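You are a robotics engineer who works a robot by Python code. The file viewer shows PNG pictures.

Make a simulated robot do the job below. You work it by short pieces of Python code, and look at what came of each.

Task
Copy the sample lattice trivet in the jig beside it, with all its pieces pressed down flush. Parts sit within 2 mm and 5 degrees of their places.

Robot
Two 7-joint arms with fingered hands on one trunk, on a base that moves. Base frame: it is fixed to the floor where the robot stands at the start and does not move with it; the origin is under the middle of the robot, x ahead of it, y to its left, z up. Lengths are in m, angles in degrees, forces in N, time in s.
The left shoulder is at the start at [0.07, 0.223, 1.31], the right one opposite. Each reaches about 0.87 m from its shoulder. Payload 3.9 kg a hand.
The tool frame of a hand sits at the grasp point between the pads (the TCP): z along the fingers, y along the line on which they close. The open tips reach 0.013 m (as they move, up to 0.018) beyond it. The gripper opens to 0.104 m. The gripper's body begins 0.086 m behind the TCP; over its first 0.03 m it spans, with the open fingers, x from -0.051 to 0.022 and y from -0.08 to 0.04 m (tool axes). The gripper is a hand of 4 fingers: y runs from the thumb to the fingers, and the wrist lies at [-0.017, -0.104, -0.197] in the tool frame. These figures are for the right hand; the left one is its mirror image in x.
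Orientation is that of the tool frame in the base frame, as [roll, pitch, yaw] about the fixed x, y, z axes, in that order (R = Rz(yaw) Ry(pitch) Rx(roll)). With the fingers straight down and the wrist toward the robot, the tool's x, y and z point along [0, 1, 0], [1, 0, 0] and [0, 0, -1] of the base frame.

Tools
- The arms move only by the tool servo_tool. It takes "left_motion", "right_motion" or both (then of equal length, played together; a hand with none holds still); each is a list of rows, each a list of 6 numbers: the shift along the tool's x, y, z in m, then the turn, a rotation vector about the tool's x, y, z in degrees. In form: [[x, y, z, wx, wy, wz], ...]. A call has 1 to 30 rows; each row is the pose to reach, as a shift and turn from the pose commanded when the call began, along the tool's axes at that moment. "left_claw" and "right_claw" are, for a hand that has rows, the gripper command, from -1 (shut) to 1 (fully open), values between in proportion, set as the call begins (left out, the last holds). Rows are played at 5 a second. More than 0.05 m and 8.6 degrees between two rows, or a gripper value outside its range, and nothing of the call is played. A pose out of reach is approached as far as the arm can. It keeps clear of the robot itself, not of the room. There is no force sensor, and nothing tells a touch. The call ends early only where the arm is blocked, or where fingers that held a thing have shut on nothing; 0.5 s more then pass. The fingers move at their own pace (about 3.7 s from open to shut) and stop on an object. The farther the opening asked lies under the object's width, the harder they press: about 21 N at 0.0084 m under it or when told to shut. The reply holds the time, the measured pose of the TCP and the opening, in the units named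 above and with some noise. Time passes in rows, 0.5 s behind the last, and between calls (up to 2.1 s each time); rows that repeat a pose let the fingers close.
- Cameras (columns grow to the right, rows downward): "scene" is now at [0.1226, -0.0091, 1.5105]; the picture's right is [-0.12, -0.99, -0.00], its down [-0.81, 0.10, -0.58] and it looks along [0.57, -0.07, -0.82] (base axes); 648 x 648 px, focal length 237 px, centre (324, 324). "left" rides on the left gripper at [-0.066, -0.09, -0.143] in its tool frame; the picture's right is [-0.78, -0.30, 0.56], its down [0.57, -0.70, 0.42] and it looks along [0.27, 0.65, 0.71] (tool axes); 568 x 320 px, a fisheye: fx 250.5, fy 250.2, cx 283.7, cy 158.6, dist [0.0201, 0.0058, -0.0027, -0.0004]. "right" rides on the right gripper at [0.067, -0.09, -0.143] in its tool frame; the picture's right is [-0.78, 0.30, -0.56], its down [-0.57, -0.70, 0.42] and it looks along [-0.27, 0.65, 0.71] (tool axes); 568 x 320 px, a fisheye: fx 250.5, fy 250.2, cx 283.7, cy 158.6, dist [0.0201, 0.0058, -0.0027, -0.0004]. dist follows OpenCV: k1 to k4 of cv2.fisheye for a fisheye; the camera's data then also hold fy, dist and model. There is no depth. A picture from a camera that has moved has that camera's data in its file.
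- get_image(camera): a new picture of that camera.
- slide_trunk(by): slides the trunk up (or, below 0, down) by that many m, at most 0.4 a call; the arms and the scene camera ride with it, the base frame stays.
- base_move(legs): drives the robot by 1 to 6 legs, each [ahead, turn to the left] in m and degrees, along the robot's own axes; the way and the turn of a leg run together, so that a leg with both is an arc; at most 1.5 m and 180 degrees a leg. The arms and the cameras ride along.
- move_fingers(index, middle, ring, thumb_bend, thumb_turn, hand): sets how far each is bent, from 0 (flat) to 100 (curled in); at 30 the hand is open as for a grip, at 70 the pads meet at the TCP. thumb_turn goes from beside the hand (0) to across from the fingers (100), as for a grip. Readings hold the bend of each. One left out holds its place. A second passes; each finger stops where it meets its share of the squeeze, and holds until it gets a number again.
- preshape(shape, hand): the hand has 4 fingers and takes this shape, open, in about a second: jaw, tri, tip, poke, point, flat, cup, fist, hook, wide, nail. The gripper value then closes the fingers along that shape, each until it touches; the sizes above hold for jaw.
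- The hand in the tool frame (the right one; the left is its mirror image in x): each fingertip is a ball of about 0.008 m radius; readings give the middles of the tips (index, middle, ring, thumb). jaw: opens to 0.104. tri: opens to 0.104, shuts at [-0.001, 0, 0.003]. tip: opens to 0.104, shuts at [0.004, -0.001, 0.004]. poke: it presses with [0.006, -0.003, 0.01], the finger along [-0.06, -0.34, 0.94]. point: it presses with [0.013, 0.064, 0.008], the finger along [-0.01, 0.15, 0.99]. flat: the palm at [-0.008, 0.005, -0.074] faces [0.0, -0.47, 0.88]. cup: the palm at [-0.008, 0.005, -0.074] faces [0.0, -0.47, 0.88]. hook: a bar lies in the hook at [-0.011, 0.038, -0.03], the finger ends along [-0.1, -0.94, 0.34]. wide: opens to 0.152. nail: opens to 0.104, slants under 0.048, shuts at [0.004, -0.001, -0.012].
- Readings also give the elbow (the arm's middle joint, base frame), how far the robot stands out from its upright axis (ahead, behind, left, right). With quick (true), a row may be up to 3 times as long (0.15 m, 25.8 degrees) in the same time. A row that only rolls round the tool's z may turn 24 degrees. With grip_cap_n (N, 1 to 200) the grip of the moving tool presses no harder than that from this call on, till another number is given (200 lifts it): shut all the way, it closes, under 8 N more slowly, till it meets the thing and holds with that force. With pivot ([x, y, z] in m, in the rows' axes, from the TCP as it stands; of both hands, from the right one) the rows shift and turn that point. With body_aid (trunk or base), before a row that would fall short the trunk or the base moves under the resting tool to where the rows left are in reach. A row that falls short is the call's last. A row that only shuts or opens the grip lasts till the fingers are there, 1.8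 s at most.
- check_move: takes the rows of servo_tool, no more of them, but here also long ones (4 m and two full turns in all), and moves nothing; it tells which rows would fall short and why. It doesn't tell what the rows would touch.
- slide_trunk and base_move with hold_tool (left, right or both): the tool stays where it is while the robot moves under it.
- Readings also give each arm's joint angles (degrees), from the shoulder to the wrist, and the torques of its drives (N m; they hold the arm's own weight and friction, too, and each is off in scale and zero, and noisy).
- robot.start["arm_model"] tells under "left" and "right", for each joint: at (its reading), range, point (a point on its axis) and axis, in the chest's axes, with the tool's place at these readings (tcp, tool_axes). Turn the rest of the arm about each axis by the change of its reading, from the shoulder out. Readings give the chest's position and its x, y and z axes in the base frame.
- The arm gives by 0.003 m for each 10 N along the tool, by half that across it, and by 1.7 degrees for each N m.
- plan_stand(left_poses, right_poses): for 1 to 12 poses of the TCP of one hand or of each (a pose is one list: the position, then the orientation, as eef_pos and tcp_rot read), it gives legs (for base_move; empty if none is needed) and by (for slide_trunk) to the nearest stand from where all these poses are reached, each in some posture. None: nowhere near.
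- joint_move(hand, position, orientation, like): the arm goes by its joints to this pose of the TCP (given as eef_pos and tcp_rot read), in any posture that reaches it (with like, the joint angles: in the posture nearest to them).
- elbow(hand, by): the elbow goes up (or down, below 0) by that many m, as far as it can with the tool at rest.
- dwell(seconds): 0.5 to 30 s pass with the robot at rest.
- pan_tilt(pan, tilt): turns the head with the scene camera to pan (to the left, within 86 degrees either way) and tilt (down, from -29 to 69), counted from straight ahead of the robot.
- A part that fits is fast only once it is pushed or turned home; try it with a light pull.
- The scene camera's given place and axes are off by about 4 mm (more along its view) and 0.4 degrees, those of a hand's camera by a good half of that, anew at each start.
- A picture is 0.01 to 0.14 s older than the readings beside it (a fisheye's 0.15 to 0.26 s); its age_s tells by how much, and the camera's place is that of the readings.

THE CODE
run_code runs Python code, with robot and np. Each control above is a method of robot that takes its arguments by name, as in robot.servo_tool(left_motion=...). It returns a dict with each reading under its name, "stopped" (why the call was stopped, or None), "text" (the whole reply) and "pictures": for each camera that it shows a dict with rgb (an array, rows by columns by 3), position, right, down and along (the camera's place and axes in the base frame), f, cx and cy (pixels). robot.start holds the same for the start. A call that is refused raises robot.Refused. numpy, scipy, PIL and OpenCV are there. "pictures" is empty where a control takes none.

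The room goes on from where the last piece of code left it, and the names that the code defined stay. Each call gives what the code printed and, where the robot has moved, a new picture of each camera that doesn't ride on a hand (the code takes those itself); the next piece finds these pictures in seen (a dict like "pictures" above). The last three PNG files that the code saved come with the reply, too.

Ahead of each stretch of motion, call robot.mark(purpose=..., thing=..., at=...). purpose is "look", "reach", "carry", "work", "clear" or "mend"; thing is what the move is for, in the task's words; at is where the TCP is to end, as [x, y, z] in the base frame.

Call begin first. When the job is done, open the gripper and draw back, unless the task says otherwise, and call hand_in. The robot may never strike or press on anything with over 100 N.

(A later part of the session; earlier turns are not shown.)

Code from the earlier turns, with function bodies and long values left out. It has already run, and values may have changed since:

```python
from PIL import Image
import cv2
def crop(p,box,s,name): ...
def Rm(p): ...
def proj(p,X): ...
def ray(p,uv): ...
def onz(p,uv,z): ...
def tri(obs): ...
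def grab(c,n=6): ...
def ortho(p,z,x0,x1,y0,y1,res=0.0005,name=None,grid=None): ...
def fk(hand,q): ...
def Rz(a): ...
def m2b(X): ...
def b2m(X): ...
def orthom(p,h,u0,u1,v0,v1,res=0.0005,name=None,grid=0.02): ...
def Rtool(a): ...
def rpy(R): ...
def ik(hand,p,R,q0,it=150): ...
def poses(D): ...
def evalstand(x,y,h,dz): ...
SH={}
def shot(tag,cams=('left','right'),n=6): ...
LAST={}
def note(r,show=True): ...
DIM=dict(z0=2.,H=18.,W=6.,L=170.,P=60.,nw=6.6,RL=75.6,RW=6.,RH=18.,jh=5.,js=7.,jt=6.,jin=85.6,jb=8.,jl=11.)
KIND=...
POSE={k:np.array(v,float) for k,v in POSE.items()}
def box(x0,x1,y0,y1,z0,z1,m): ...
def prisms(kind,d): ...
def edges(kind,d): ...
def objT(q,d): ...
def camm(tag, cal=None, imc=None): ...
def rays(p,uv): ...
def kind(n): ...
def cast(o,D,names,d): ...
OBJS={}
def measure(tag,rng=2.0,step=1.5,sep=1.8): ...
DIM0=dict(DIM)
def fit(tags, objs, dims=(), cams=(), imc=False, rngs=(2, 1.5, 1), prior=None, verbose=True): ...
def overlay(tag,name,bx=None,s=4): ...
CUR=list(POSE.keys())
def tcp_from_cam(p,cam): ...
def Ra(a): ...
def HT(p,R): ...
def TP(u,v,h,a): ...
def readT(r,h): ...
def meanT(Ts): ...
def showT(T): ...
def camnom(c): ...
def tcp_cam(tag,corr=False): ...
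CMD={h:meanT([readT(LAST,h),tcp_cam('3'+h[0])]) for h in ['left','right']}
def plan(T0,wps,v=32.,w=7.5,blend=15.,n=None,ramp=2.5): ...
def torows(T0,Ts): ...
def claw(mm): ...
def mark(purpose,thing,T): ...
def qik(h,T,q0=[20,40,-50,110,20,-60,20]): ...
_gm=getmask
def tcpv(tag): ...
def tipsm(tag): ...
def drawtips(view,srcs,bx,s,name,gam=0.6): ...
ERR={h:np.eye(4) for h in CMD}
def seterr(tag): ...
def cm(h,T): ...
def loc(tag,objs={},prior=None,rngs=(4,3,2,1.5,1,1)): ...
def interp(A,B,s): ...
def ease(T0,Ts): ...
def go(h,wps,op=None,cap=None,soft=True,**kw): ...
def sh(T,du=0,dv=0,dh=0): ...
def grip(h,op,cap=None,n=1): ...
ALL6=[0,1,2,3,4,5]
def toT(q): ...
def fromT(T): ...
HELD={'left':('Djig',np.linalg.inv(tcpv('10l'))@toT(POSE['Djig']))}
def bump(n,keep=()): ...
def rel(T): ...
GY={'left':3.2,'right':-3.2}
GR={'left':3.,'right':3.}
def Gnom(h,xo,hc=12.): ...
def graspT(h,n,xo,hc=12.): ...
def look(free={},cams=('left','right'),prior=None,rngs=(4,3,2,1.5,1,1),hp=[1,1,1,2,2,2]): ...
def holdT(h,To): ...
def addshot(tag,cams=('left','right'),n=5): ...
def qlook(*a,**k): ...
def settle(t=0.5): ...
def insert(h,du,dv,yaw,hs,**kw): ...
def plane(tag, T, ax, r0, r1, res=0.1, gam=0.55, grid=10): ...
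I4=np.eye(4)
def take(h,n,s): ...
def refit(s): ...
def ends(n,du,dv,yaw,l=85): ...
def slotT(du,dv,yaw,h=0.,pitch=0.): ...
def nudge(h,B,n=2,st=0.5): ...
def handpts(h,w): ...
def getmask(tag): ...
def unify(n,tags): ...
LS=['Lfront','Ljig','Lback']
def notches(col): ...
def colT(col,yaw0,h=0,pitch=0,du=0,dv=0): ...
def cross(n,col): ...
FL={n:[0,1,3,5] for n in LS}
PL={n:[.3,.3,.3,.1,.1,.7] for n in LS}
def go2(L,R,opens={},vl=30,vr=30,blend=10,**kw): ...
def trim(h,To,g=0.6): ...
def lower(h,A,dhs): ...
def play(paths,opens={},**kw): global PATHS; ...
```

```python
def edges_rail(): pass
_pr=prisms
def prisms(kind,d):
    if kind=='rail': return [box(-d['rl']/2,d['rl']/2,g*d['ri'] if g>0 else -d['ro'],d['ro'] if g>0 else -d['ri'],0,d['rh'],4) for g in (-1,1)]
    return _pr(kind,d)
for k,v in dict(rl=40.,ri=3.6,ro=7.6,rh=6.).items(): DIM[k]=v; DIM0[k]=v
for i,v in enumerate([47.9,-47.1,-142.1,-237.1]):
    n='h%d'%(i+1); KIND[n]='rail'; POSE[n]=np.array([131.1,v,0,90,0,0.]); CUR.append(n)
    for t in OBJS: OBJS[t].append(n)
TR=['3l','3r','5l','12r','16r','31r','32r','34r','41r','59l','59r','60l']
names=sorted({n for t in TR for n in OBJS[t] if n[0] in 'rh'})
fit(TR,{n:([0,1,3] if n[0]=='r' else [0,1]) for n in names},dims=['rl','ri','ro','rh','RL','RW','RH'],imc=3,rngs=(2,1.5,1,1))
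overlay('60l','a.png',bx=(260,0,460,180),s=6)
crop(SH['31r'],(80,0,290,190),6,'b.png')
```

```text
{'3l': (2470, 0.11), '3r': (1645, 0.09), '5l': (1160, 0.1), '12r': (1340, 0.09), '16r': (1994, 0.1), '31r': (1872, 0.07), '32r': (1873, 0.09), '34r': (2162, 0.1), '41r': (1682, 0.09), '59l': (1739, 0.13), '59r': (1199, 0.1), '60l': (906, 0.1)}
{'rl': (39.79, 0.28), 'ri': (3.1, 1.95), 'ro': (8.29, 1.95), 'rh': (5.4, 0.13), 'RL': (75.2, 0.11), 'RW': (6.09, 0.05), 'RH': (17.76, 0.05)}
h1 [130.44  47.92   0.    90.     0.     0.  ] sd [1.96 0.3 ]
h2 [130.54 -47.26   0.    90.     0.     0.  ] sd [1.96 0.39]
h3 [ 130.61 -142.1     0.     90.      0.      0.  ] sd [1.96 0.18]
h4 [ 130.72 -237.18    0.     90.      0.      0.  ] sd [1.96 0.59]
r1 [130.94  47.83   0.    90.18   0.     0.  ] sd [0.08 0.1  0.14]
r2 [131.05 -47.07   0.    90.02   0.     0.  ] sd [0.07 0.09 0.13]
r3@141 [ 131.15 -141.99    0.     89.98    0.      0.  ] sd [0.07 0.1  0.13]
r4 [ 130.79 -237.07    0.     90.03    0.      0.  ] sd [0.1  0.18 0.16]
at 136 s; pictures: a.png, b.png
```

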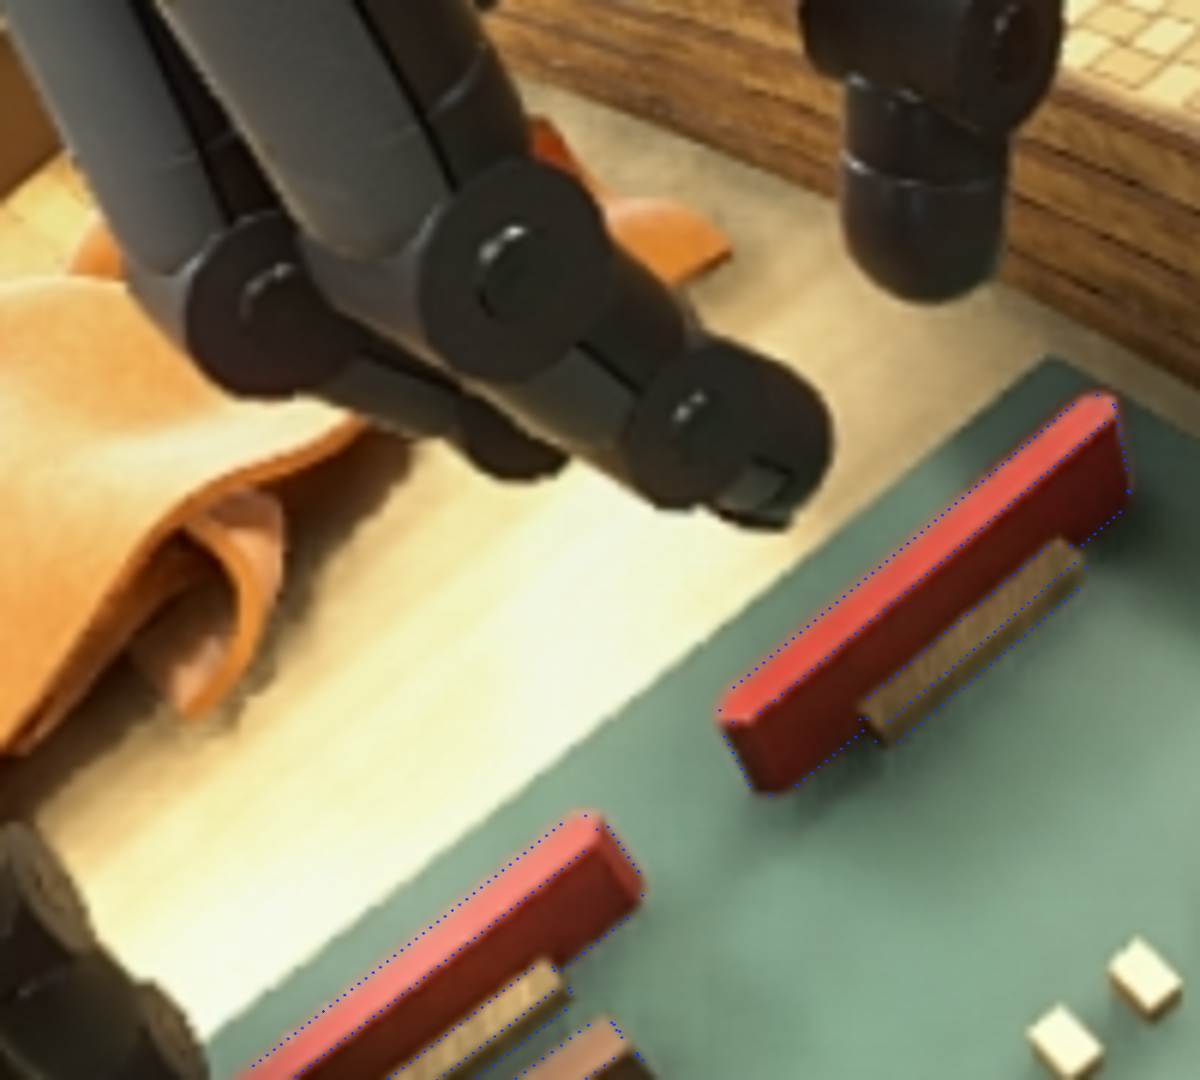

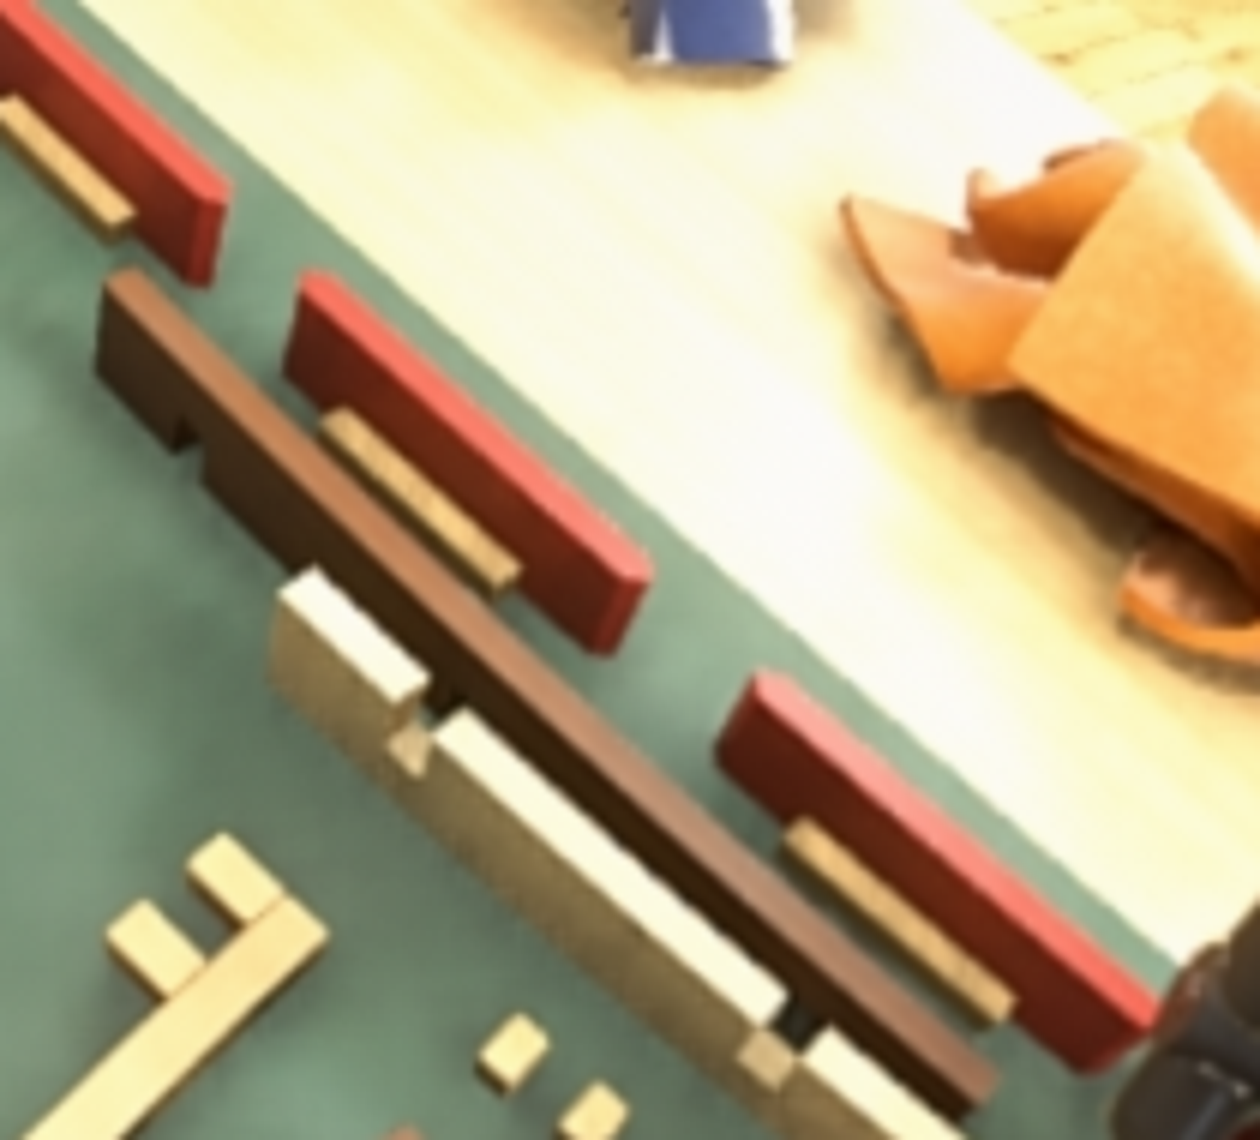

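```python
for n in ['h1','h2','h3','h4']: POSE[n][0]+=0.5
DIM['ri']+=0.5; DIM['ro']+=0.5
rows=[]
for hh in [30,55,80]:
    rows.append(np.hstack([plane(t,I4,(2,hh,1,0),(-230,-370),(240,60),res=0.45,gam=1,grid=20) for t in ['3r','3s','60l','0r']]))
Image.fromarray(np.vstack(rows)).save('a.png')
```

```text
at 136 s; pictures: a.png
```

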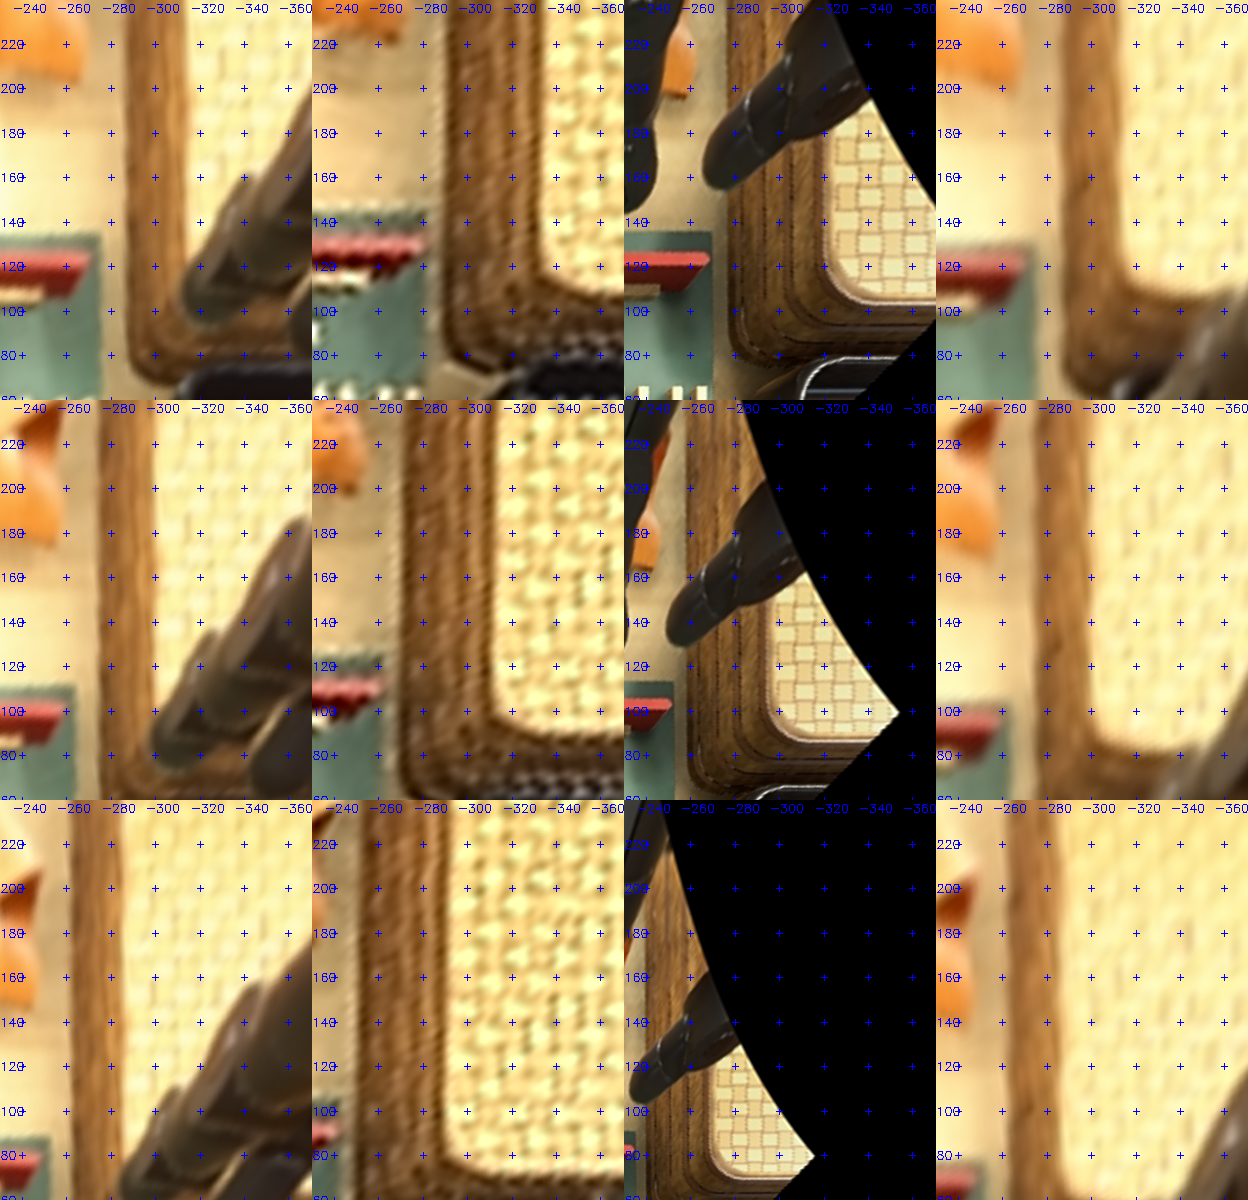

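```python
def go2(L,R,opens={},vl=30,vr=30,blend=10,**kw):
    n=max(len(plan(CMD['left'],L,v=vl,blend=blend)),len(plan(CMD['right'],R,v=vr,blend=blend)))
    P_={'left':plan(CMD['left'],L,v=vl,blend=blend,n=n),'right':plan(CMD['right'],R,v=vr,blend=blend,n=n)}
    txt=robot.check_move(**{h+'_motion':torows(CMD[h],P_[h]) for h in P_})['text']; assert txt.startswith('every row'),txt
    return play(P_,opens,**kw)
def go(h,wps,op=None,cap=None,soft=True,**kw):
    Ts=plan(CMD[h],wps,**kw)
    if soft: Ts=ease(CMD[h],Ts)
    txt=robot.check_move(**{h+'_motion':torows(CMD[h],Ts)})['text']; assert txt.startswith('every row'),txt
    return play({h:Ts},{h:op},**({'grip_cap_n':cap} if cap else {}))
mark('clear','dark strip in the middle row',sh(CMD['left'],0,0,38))
play({'left':[sh(CMD['left'],0,0,1.0)]})
grip('left',14)
HELD.pop('left'); bump('Dback'); POSE['Dback'][[2,4,5]]=0
GY.update(left=1.8,right=-5.5); GR.update(left=2.,right=3.)
TL_=graspT('left','r1',2,15.2); TR_=graspT('right','r4',-2,15.2); print(showT(TL_),showT(TR_))
ERR['left']=HT([-0.6,-0.5,-0.4],np.eye(3)); ERR['right']=HT([-0.8,0.8,-0.4],np.eye(3))
mark('reach','the two outer red diagonals',TL_)
go2([sh(CMD['left'],0,0,36),cm('left',sh(TL_,0,0,34)),cm('left',sh(TL_,0,0,18))],[cm('right',sh(TR_,0,0,40)),cm('right',sh(TR_,0,0,18))],vl=[14,30,12],vr=[26,12]); settle()
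s=qlook({'r1':[0,1,3],'r4':[0,1,3]}); print(LAST['left_fingertips'],LAST['right_fingertips'])
overlay(s+'l','a.png',s=3.6);overlay(s+'r','b.png',s=3.6)
```

```text
t 136.2 rows 1 stopped None
left cmd [-30.67   2.48  20.32 -91.13  -2.08   0.57] read [-32.92   1.03  18.5  -91.42  -2.1    0.5 ] w 0.0036 q [75.1, 38.5, -105.7, 107.4, 41.4, -22.0, 38.4]
EXTRA {"left joints allow a turn about the tool's z of": [120.0, -120.0]}
t 137.6 rows 1 stopped None
left cmd [-30.67   2.48  20.32 -91.13  -2.08   0.57] read [-32.95   0.93  18.2  -91.41  -2.1    0.4 ] w 0.0155 q [75.1, 38.5, -105.7, 107.3, 41.4, -22.0, 38.4]
EXTRA {"left joints allow a turn about the tool's z of": [120.0, -120.0]}
[66.0, 66.0, 100.0, 62.0, 100.0] [ -7.9  12.8   4.2  10.8  13.    4.6   0.2 -18.1   2.2]
[131.12  45.82  22.39  -1.62  -2.     0.06] [ 130.91 -235.04   22.39    5.54   -2.99   -0.29]
t 141.4 rows 18 stopped None
left cmd [131.72  46.32  40.79  -1.62  -2.     0.06] read [128.62  45.21  41.8   -1.7   -1.9    0.  ] w 0.0162 q [61.0, 29.9, -84.6, 92.8, 25.4, -78.9, 103.0]
right cmd [ 131.71 -235.84   40.79    5.54   -2.99   -0.29] read [ 128.79 -237.36   40.7     5.72   -2.7    -0.4 ] w 0.0141 q [29.1, 46.0, -32.5, 84.7, 50.1, -49.5, 5.3]
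EXTRA {"left joints allow a turn about the tool's z of": [70.0, -90.0], "right joints allow a turn about the tool's z of": [140.0, -60.0]}
70 t 141.9 
   left tcp [130.65  46.14  39.96  -1.75  -1.97  -0.33] err [-1.07 -0.17 -0.83] w 0.0162 
   right tcp [ 127.98 -236.85   39.17    5.71   -2.44   -0.34] err [-3.73 -1.01 -1.62] w 0.0141 
   r1 [130.81  47.77   0.    90.22   0.     0.  ] 
   r4 [ 130.98 -237.47    0.     90.07    0.      0.  ] 
[[-0.0086, 0.015, 0.0035], [0.0116, 0.0153, 0.0031], [0.0302, -0.0076, -0.0533], [0.0001, -0.016, 0.0023]] [[0.0078, 0.015, 0.0038], [-0.0101, 0.0145, 0.0041], [-0.0298, -0.0079, -0.0548], [0.0001, -0.0158, 0.0032]]
at 142 s; pictures: scene, a.png, b.png
```

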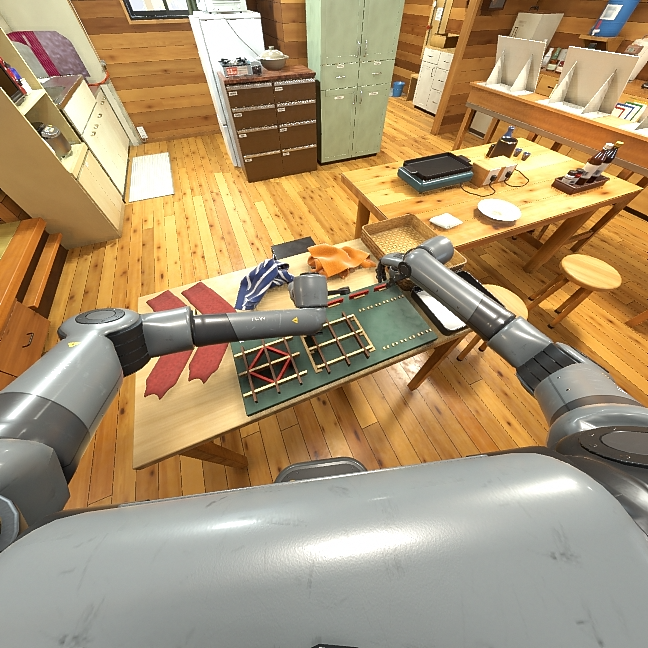

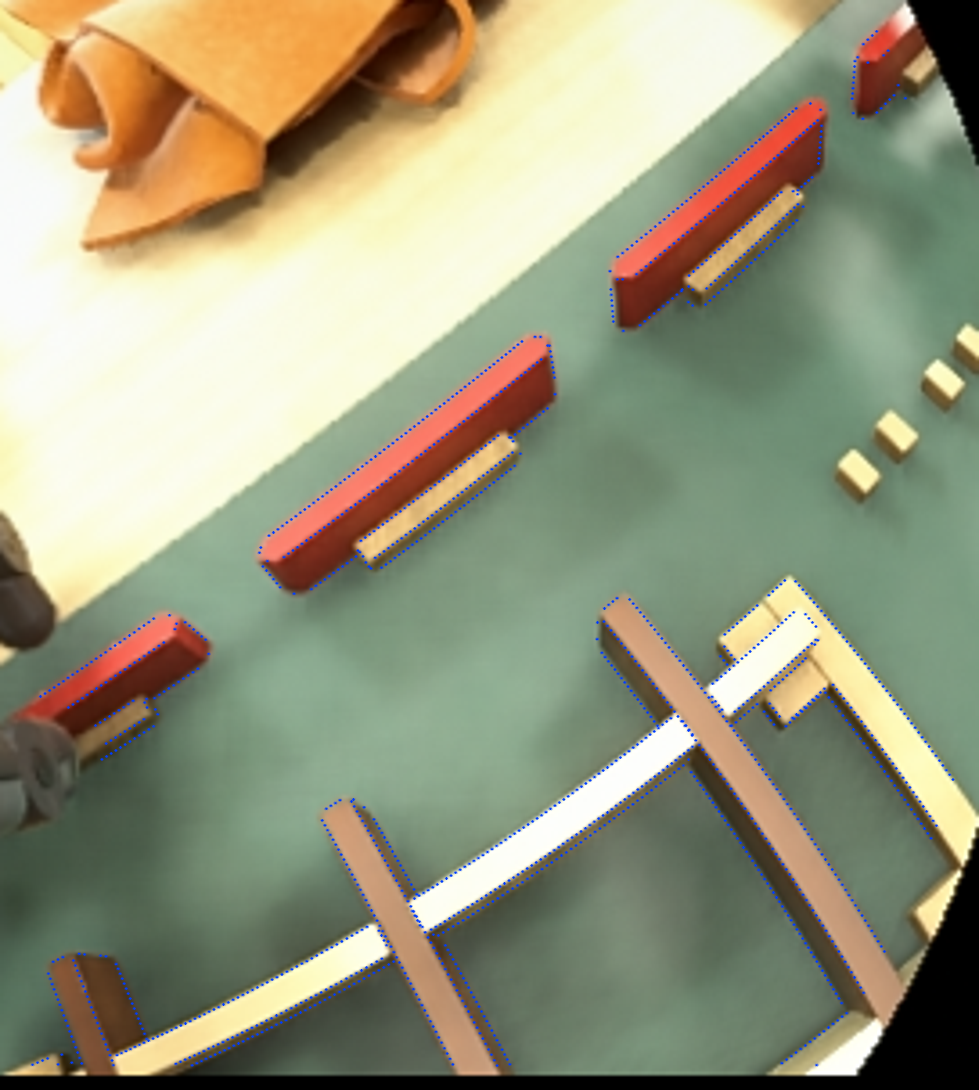

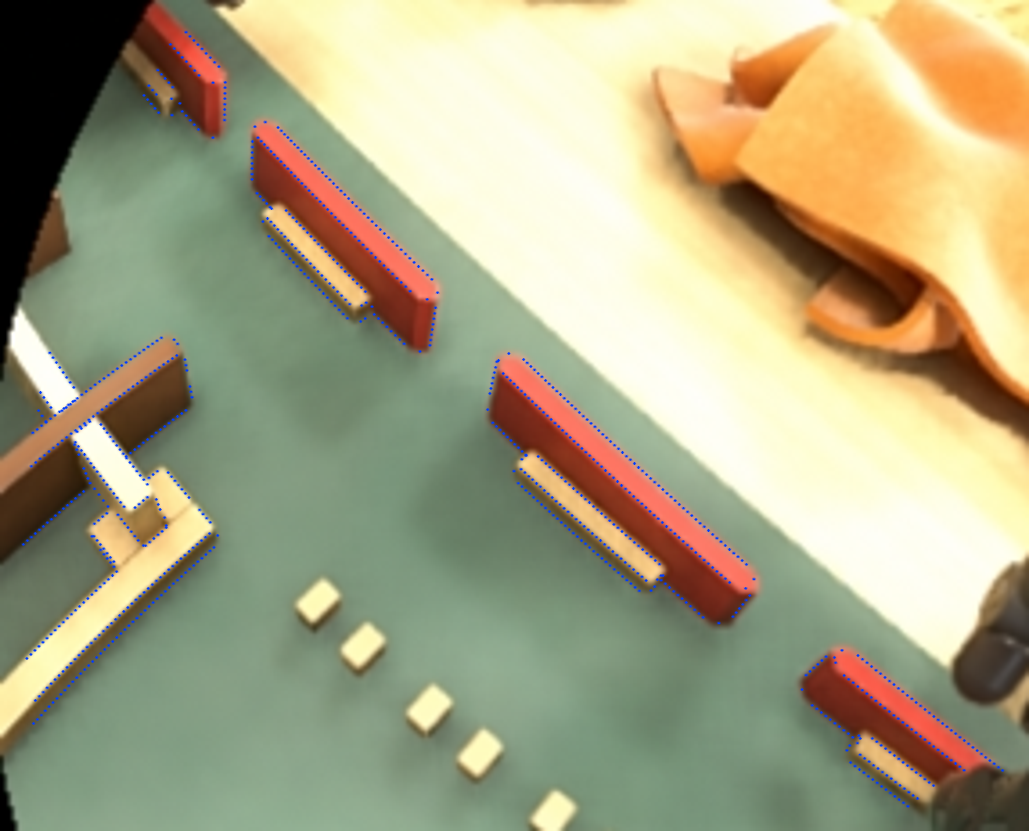

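```python
CMD['right']=sh(tcpv('70r'),0.8,-0.5,0.5); SH['70r']['cmd']=CMD['right'].copy(); seterr('70r')
TL_=sh(graspT('left','r1',2,15.0),0.5); TR_=sh(graspT('right','r4',-2,15.0),-0.6)
go2([cm('left',sh(TL_,0,0,3)),cm('left',TL_)],[cm('right',sh(TR_,0,0,9)),cm('right',sh(TR_,0,0,3)),cm('right',TR_)],vl=[8,3],vr=[9,9,3],blend=2)
s=qlook({'r1':[0,1,3],'r4':[0,1,3]}); print(showT(TL_),showT(TR_))
```

```text
70r actual [ 127.98 -236.85   39.17    5.71   -2.44   -0.34] cmd [ 128.78 -237.35   39.67    5.71   -2.44   -0.34] err [-0.8  0.5 -0.5]
t 143.4 rows 5 stopped None
left cmd [132.57  45.93  23.01  -1.45  -2.03   0.45] read [131.8   45.75  21.5   -1.7   -1.9    0.1 ] w 0.0162 q [59.7, 28.7, -85.6, 90.3, 23.8, -77.1, 103.4]
right cmd [ 131.29 -235.94   22.69    5.58   -2.99   -0.29] read [ 130.13 -235.98   22.      5.71   -3.2    -0.2 ] w 0.0141 q [28.9, 44.4, -33.1, 82.2, 49.5, -47.0, 4.3]
EXTRA {"left joints allow a turn about the tool's z of": [70.0, -80.0], "right joints allow a turn about the tool's z of": [130.0, -60.0]}
71 t 143.4 
   left tcp [132.03  45.8   22.31  -1.8   -2.11  -0.35] err [-0.54 -0.13 -0.7 ] w 0.0162 
   right tcp [ 131.13 -235.07   22.38    5.7    -3.2    -0.16] err [-0.16  0.86 -0.31] w 0.0141 
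   r1 [130.79  47.61   0.    90.2    0.     0.  ] 
   r4 [ 131.08 -237.29    0.     90.24    0.      0.  ] 
[131.49  45.76  22.19  -1.58  -2.     0.06] [ 130.49 -235.44   22.19    5.58   -2.99   -0.29]
at 143 s; pictures: scene
```

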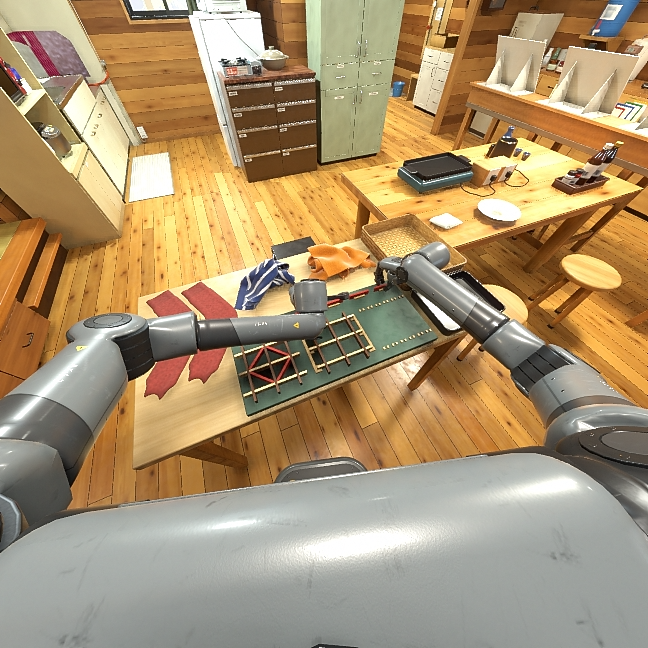

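```python
r=play({'left':[sh(CMD['left'],-0.4)],'right':[sh(CMD['right'],-0.4)]},{'left':0,'right':0},grip_cap_n=4.5); settle()
for h in ('left','right'): print(LAST[h+'_bend'],LAST[h+'_fingertips'])
RP_={n:[1,1,0.7,2,2,4] for n in ['r1','r2','r3','r4']}
s=qlook({'r1':ALL6,'r4':ALL6},prior=RP_)
take('left','r1',s); take('right','r4',s)
overlay(s+'l','a.png',bx=(260,130,380,250),s=7);overlay(s+'r','b.png',bx=(190,130,310,250),s=7)
```

```text
t 144.7 rows 1 stopped None
left cmd [132.17  45.93  23.01  -1.45  -2.03   0.45] read [132.67  45.18  23.4   -1.61  -2.2    0.2 ] w 0.0011 q [59.8, 28.7, -85.4, 90.2, 23.9, -77.1, 103.3]
right cmd [ 130.89 -235.94   22.69    5.58   -2.99   -0.29] read [ 132.27 -233.99   22.6     5.71   -3.2    -0.2 ] w 0.003 q [28.9, 44.4, -33.1, 82.2, 49.5, -47.0, 4.4]
EXTRA {"left joints allow a turn about the tool's z of": [70.0, -80.0], "right joints allow a turn about the tool's z of": [130.0, -60.0]}
[69.0, 68.0, 100.0, 68.0, 100.0] [[-0.0074, 0.0075, 0.0042], [0.0106, 0.0093, 0.0049], [0.029, -0.0068, -0.0616], [0.0001, -0.0112, 0.0034]]
[70.0, 69.0, 100.0, 67.0, 100.0] [[0.0073, 0.0065, 0.0043], [-0.011, 0.0068, 0.0037], [-0.0298, -0.0068, -0.0612], [0.0, -0.0123, 0.0035]]
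72 t 145.2 
   left tcp [133.3   45.88  23.24  -1.75  -2.33  -0.36] err [ 1.14 -0.05  0.22] w 0.0011 
   right tcp [ 132.02 -234.82   23.17    5.66   -3.3    -0.24] err [1.13 1.12 0.48] w 0.0025 
   r1 [130.91  47.69   0.16  89.54   0.78   4.67] 
   r4 [ 131.31 -237.45    0.16   91.23    0.45    0.23] 
held [  1.86   3.23 -19.27   1.32   0.37   6.98]
held [ -2.47   2.08 -19.26  -4.39   0.46   3.54]
at 145 s; pictures: scene, a.png, b.png
```

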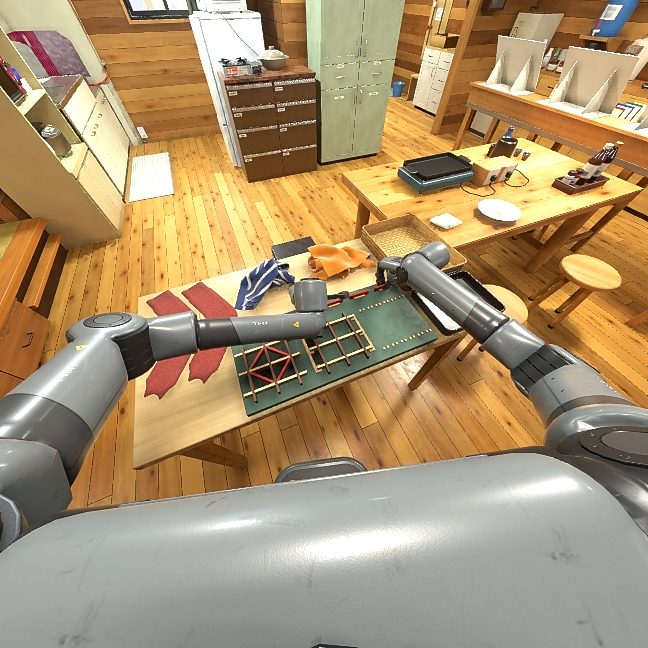

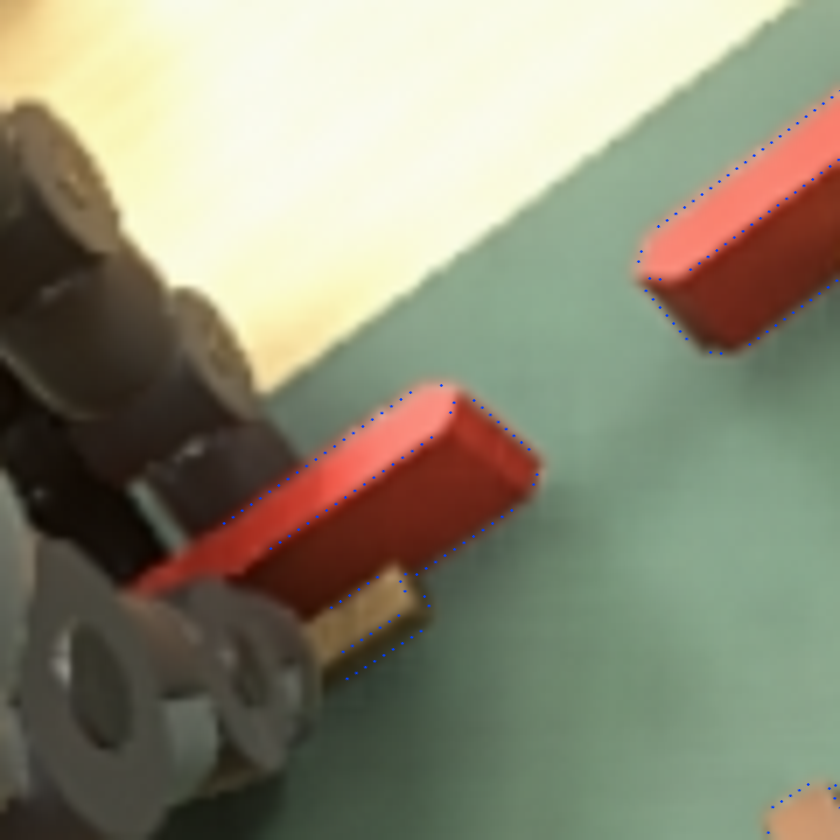

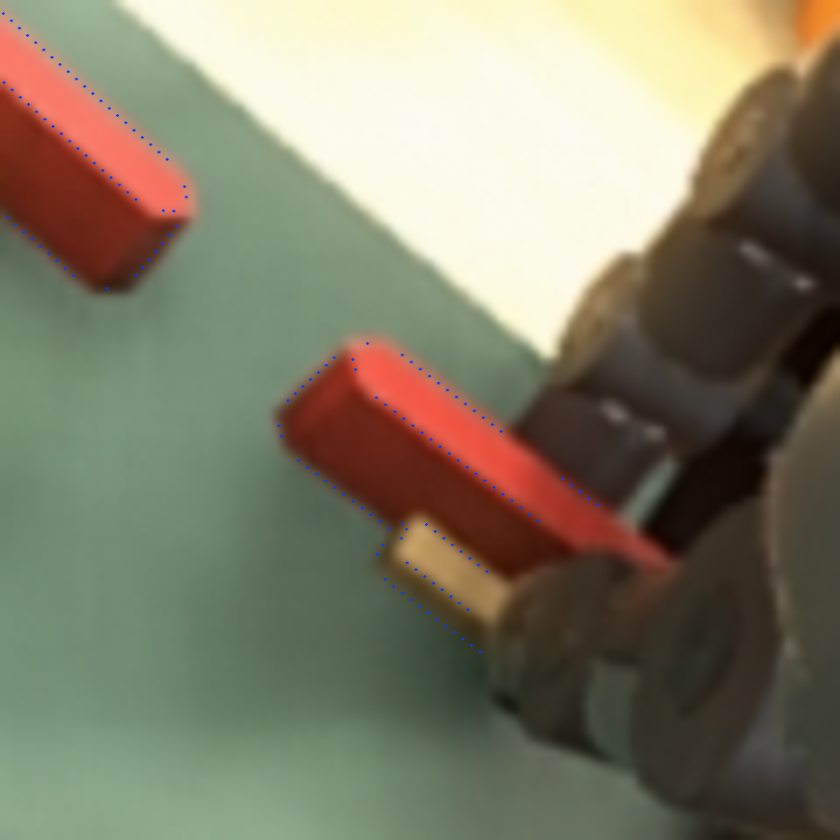

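```python
mark('carry','red diagonals out of their holders',sh(CMD['left'],0,0,35))
r=play({h:[sh(CMD[h],0.3*min(d,1),0,d) for d in [1,2,3,4,4.7]] for h in CMD}); settle()
for h in ('left','right'): print(LAST[h+'_bend'],LAST[h+'_fingertips'])
s=qlook(hp=[1,1,1,3,3,4])
overlay(s+'l','a.png',bx=(260,130,380,250),s=7);overlay(s+'r','b.png',bx=(190,130,310,250),s=7)
```

```text
t 146.7 rows 5 stopped None
left cmd [132.47  45.93  27.71  -1.45  -2.03   0.45] read [131.72  46.91  26.2   -1.61  -2.1    0.2 ] w 0.0 q [59.9, 28.9, -85.2, 90.8, 24.1, -77.5, 103.1]
right cmd [ 131.19 -235.94   27.39    5.58   -2.99   -0.29] read [ 131.79 -236.35   26.5     5.61   -3.2    -0.2 ] w 0.0032 q [29.0, 44.7, -32.9, 82.7, 49.6, -47.5, 4.5]
EXTRA {"left joints allow a turn about the tool's z of": [70.0, -80.0], "right joints allow a turn about the tool's z of": [130.0, -60.0]}
[69.0, 70.0, 100.0, 69.0, 100.0] [[-0.0074, 0.0075, 0.0042], [0.0108, 0.0072, 0.0033], [0.0295, -0.0053, -0.0612], [0.0001, -0.0112, 0.0034]]
[70.0, 71.0, 100.0, 67.0, 100.0] [[0.0073, 0.0065, 0.0043], [-0.011, 0.0075, 0.0032], [-0.0297, -0.0044, -0.0614], [0.0, -0.0123, 0.0035]]
73 t 147.2 
   left tcp [131.93  45.72  25.67  -1.78  -2.03  -0.36] err [-0.53 -0.21 -2.04] w 0.0 
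       r1 [129.87  47.53   2.87  90.38  -0.2   -2.35] rel [  1.86   2.8  -19.03   2.15  -0.63  -0.33] 
   right tcp [ 131.85 -235.71   26.69    5.65   -3.18   -0.19] err [ 0.66  0.23 -0.69] w 0.0032 
       r4 [ 131.51 -238.35    3.62   91.47    0.46   -1.02] rel [ -2.53   1.67 -19.35  -4.15   0.5    2.17]
at 147 s; pictures: scene, a.png, b.png
```

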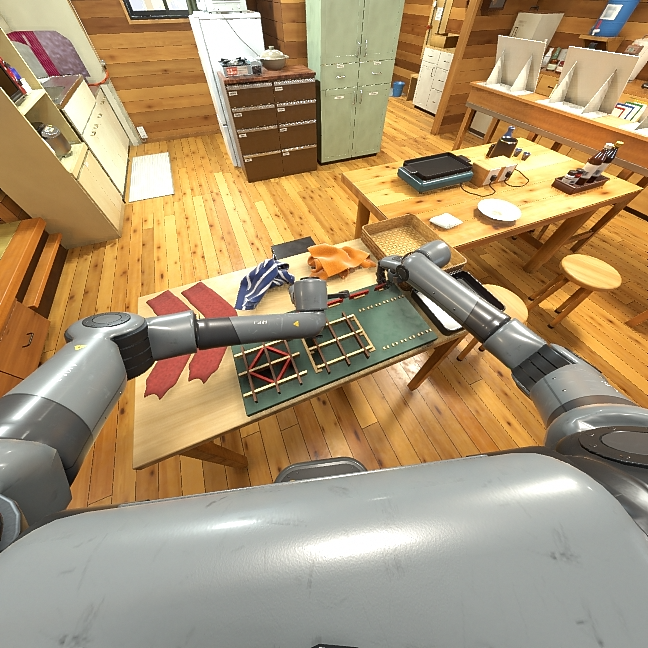

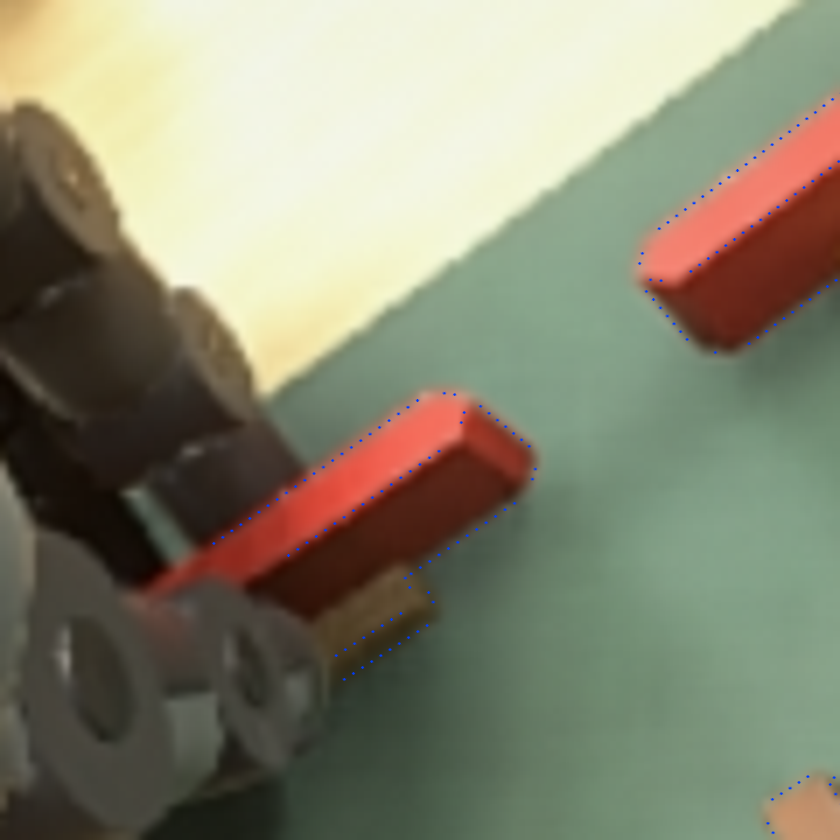

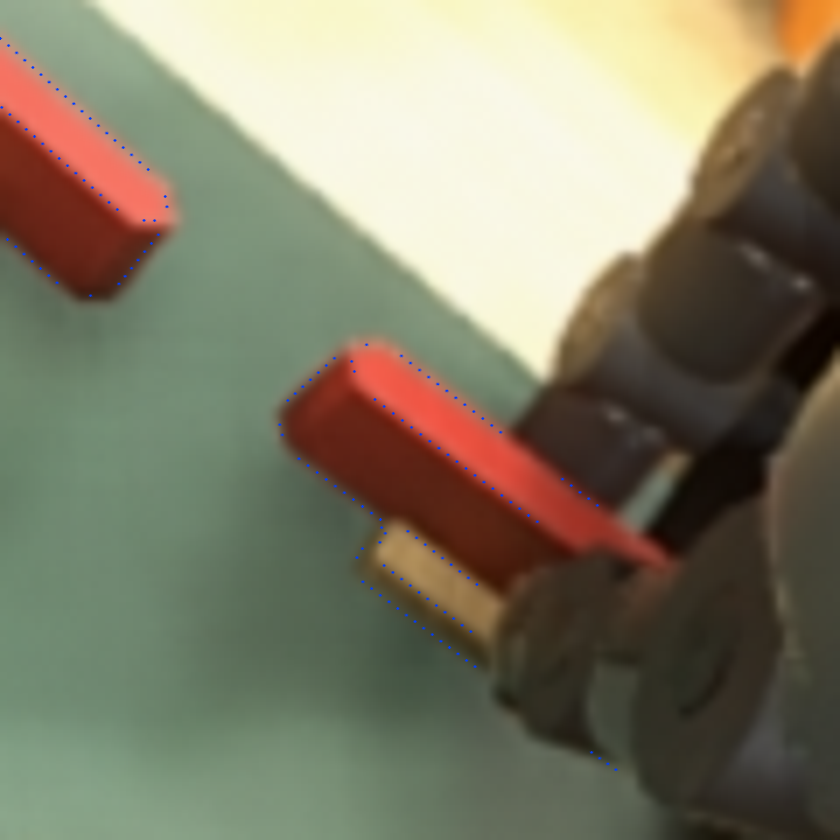

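```python
DS=['Drack','Dback','Djig']
def corners(a,b):
    # centre lines' crossings at the two ends of the cell's diagonal
    def X(i,j):
        A=toT(POSE[LS[i+1]]); B=toT(POSE[DS[j+1]]); pa=(A@[0,0,14,1])[:2]; pb=(B@[0,0,14,1])[:2]
        t=np.linalg.solve(np.c_[A[:2,0],-B[:2,0]],pb-pa); return pa+t[0]*A[:2,0]
    return X(a,0),X(0,b)
def cellT(a,b,h=0,pitch=0,d=(0,0)):
    p,q=corners(a,b); c=(p+q)/2; yaw=np.degrees(np.arctan2(*(q-p)[::-1]))%180
    return toT([c[0]+d[0],c[1]+d[1],h,yaw,pitch,0])
def rends(n,a,b):
    C=cellT(a,b); T=toT(POSE[n]); print('  ends +x,-x (du,dv,h):',*[np.round((T@[l,0,0,1]-C@[l,0,0,1])[:3],2) for l in (36,-36)],'roll',round(POSE[n][5],2))
for n in LS: POSE[n][5]=0
ERR['left']=HT([-0.4,-0.9,-0.4],ERR['left'][:3,:3]); ERR['right']=HT([-0.8,-0.2,-0.7],ERR['right'][:3,:3])
Tt=holdT('left',cellT(-1,1)); print(showT(Tt))
mark('carry','red diagonal into the near left cell',Tt)
go2([sh(CMD['left'],0,0,34),sh(Tt,0,0,38),sh(Tt,0,0,25)],[sh(CMD['right'],0,0,36),TP(-45,-112,62,25)],vl=[11,28,10],vr=[11,28],blend=10); settle()
s=qlook(hp=[1,1,1,3,3,4]); rends('r1',-1,1)
overlay(s+'l','a.png',s=3.6);overlay(s+'r','b.png',s=3.6)
```

```text
[-32.93  29.9   23.11 -46.76   0.88  -0.08]
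t 150.3 rows 13 stopped None
left cmd [-32.93  29.9   48.11 -46.76   0.88  -0.08] read [-35.21  30.43  45.1  -46.8    0.9   -0.1 ] w 0.0015 q [61.5, 39.6, -93.9, 118.8, 20.0, -62.8, 81.8]
right cmd [ -45. -112.   62.   25.    0.    0.] read [ -45.07 -111.76   62.     24.9    -0.2     0.  ] w 0.0041 q [1.8, 62.5, -26.6, 128.3, 50.2, -52.6, 5.9]
EXTRA {"left joints allow a turn about the tool's z of": [50.0, -100.0], "right joints allow a turn about the tool's z of": [70.0, -200.0]}
74 t 150.8 
   left tcp [-33.88  30.01  47.01 -46.76   0.85  -0.22] err [-0.95  0.11 -1.1 ] w 0.0015 
       r1 [-34.07  33.49  24.03  44.65  -1.62   0.15] rel [  2.32   2.38 -19.33   1.43  -1.82  -0.71] 
   right tcp [ -45.79 -113.29   60.57   24.8    -0.18    0.08] err [-0.79 -1.29 -1.43] w 0.0041 
       r4 [ -45.33 -116.01   38.15  116.92   -0.05    0.84] rel [ -2.69   0.78 -18.74   2.12   0.03   1.02] 
  ends +x,-x (du,dv,h): [ 0.19  1.06 25.05] [-0.13  1.42 23.01] roll 0.15
at 151 s; pictures: scene, a.png, b.png
```

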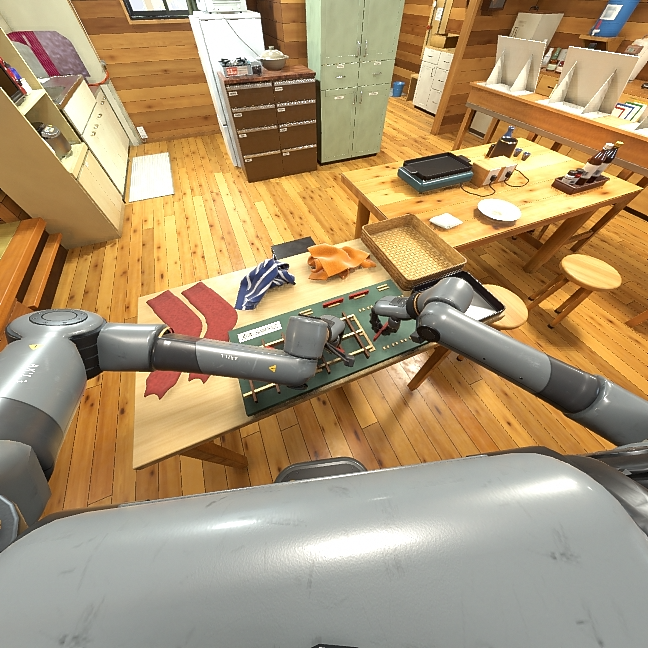

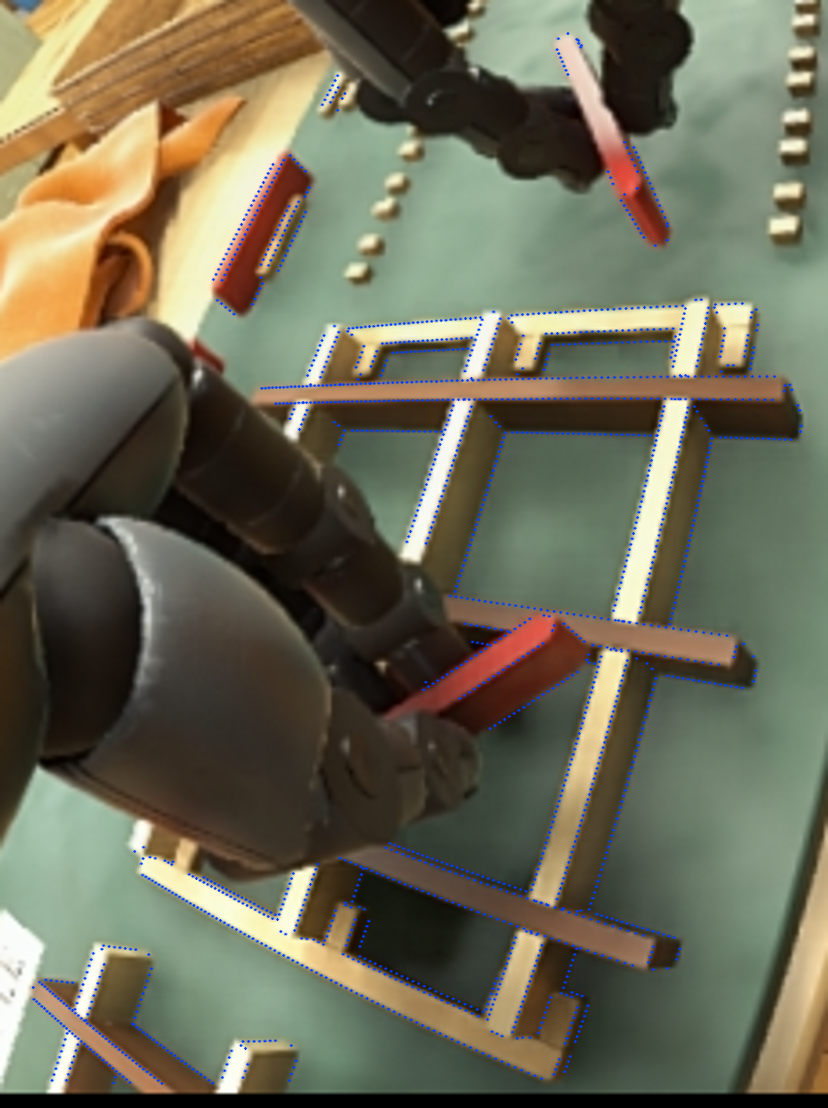

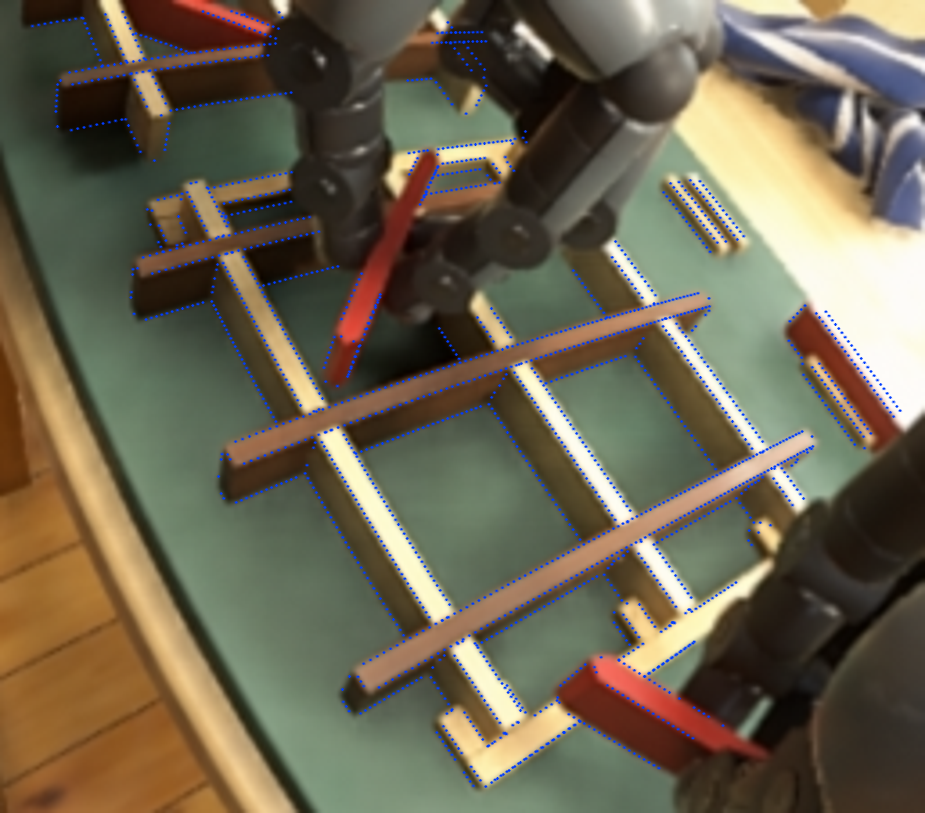

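```python
_gm3=getmask
def getmask(tag):
    m=_gm3(tag); a=SH[tag]['rgb']; red=((a[...,0]>1.7*a[...,1])&(a[...,0]>95)).astype(np.uint8)
    red=cv2.dilate(cv2.morphologyEx(red,cv2.MORPH_OPEN,np.ones((2,2),np.uint8)),np.ones((5,5),np.uint8))
    m=m.copy(); m[(red>0)&(_gm(tag)==0)]=0; return m
TT=['70l','71l','70r','74l','74r']
for n in LS+DS: unify(n,TT)
fit(TT,{**{n:[0,1,3] for n in LS},**{n:[0,1,2,3,4] for n in DS},'r1':ALL6,'r4':ALL6},imc=3,rngs=(1.5,1,1))
refit('74'); rends('r1',-1,1)
for a in (-1,1):
    for b in (-1,1): p,q=corners(a,b); print(a,b,np.round(q-p,2))
overlay('74r','b.png',bx=(110,20,220,140),s=8)
```

```text
{'70l': (1418, 0.1), '71l': (1432, 0.1), '70r': (884, 0.12), '74l': (1538, 0.13), '74r': (1698, 0.1)}
Lfront [-64.12   2.49   0.    90.06   0.     0.  ] sd [0.07 0.14 0.05]
Ljig [-4.1   2.49  0.   90.05  0.    0.  ] sd [0.09 0.22 0.08]
Lback [55.78  2.48  0.   90.03  0.    0.  ] sd [0.07 0.08 0.04]
Drack [ -4.19 -57.39   0.16 180.01  -0.05  -0.17] sd [0.13 0.06 0.13 0.05 0.11]
Dback [-4.25  2.32  0.07  0.02 -0.06  0.  ] sd [0.22 0.08 0.26 0.06 0.22]
Djig [-4.15 62.42 -0.45  0.    0.32  0.  ] sd [0.2  0.28 0.52 0.18 0.33]
r1 [-34.02  33.49  24.05  44.68  -1.65   0.  ] sd [0.3  0.25 0.42 0.33 0.69 0.9 ]
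r4 [ -44.94 -115.54   37.72  118.12   -1.2     0.75] sd [0.4  0.53 0.88 0.93 1.53 0.6 ]
{'74l': (1538, 0.13), '74r': (1697, 0.09)}
r1 [-34.03  33.49  24.06  44.68  -1.65  -0.  ] sd [0.29 0.25 0.41 0.33 0.69 0.9 ]
r4 [ -44.96 -115.51   37.68  118.18   -1.32    0.81] sd [0.39 0.55 0.88 0.93 1.55 0.59]
held [  2.4    2.28 -19.41   1.47  -1.89  -0.86]
held [ -2.4    0.17 -19.44   3.37  -1.26   0.93]
74l actual [-33.95  30.04  47.12 -46.77   0.85  -0.26] cmd [-32.93  29.9   48.11 -46.76   0.88  -0.08] err [-1.01  0.13 -0.99]
74r actual [ -45.83 -113.3    60.8    24.81   -0.12    0.07] cmd [ -45. -112.   62.   25.    0.    0.] err [-0.83 -1.3  -1.2 ]
  ends +x,-x (du,dv,h): [ 0.28  0.94 25.09] [-0.05  1.32 23.02] roll -0.0
-1 -1 [ 60.08 -59.73]
-1 1 [59.97 60.13]
1 -1 [-59.82 -59.77]
1 1 [-59.94  60.09]
at 151 s; pictures: b.png
```

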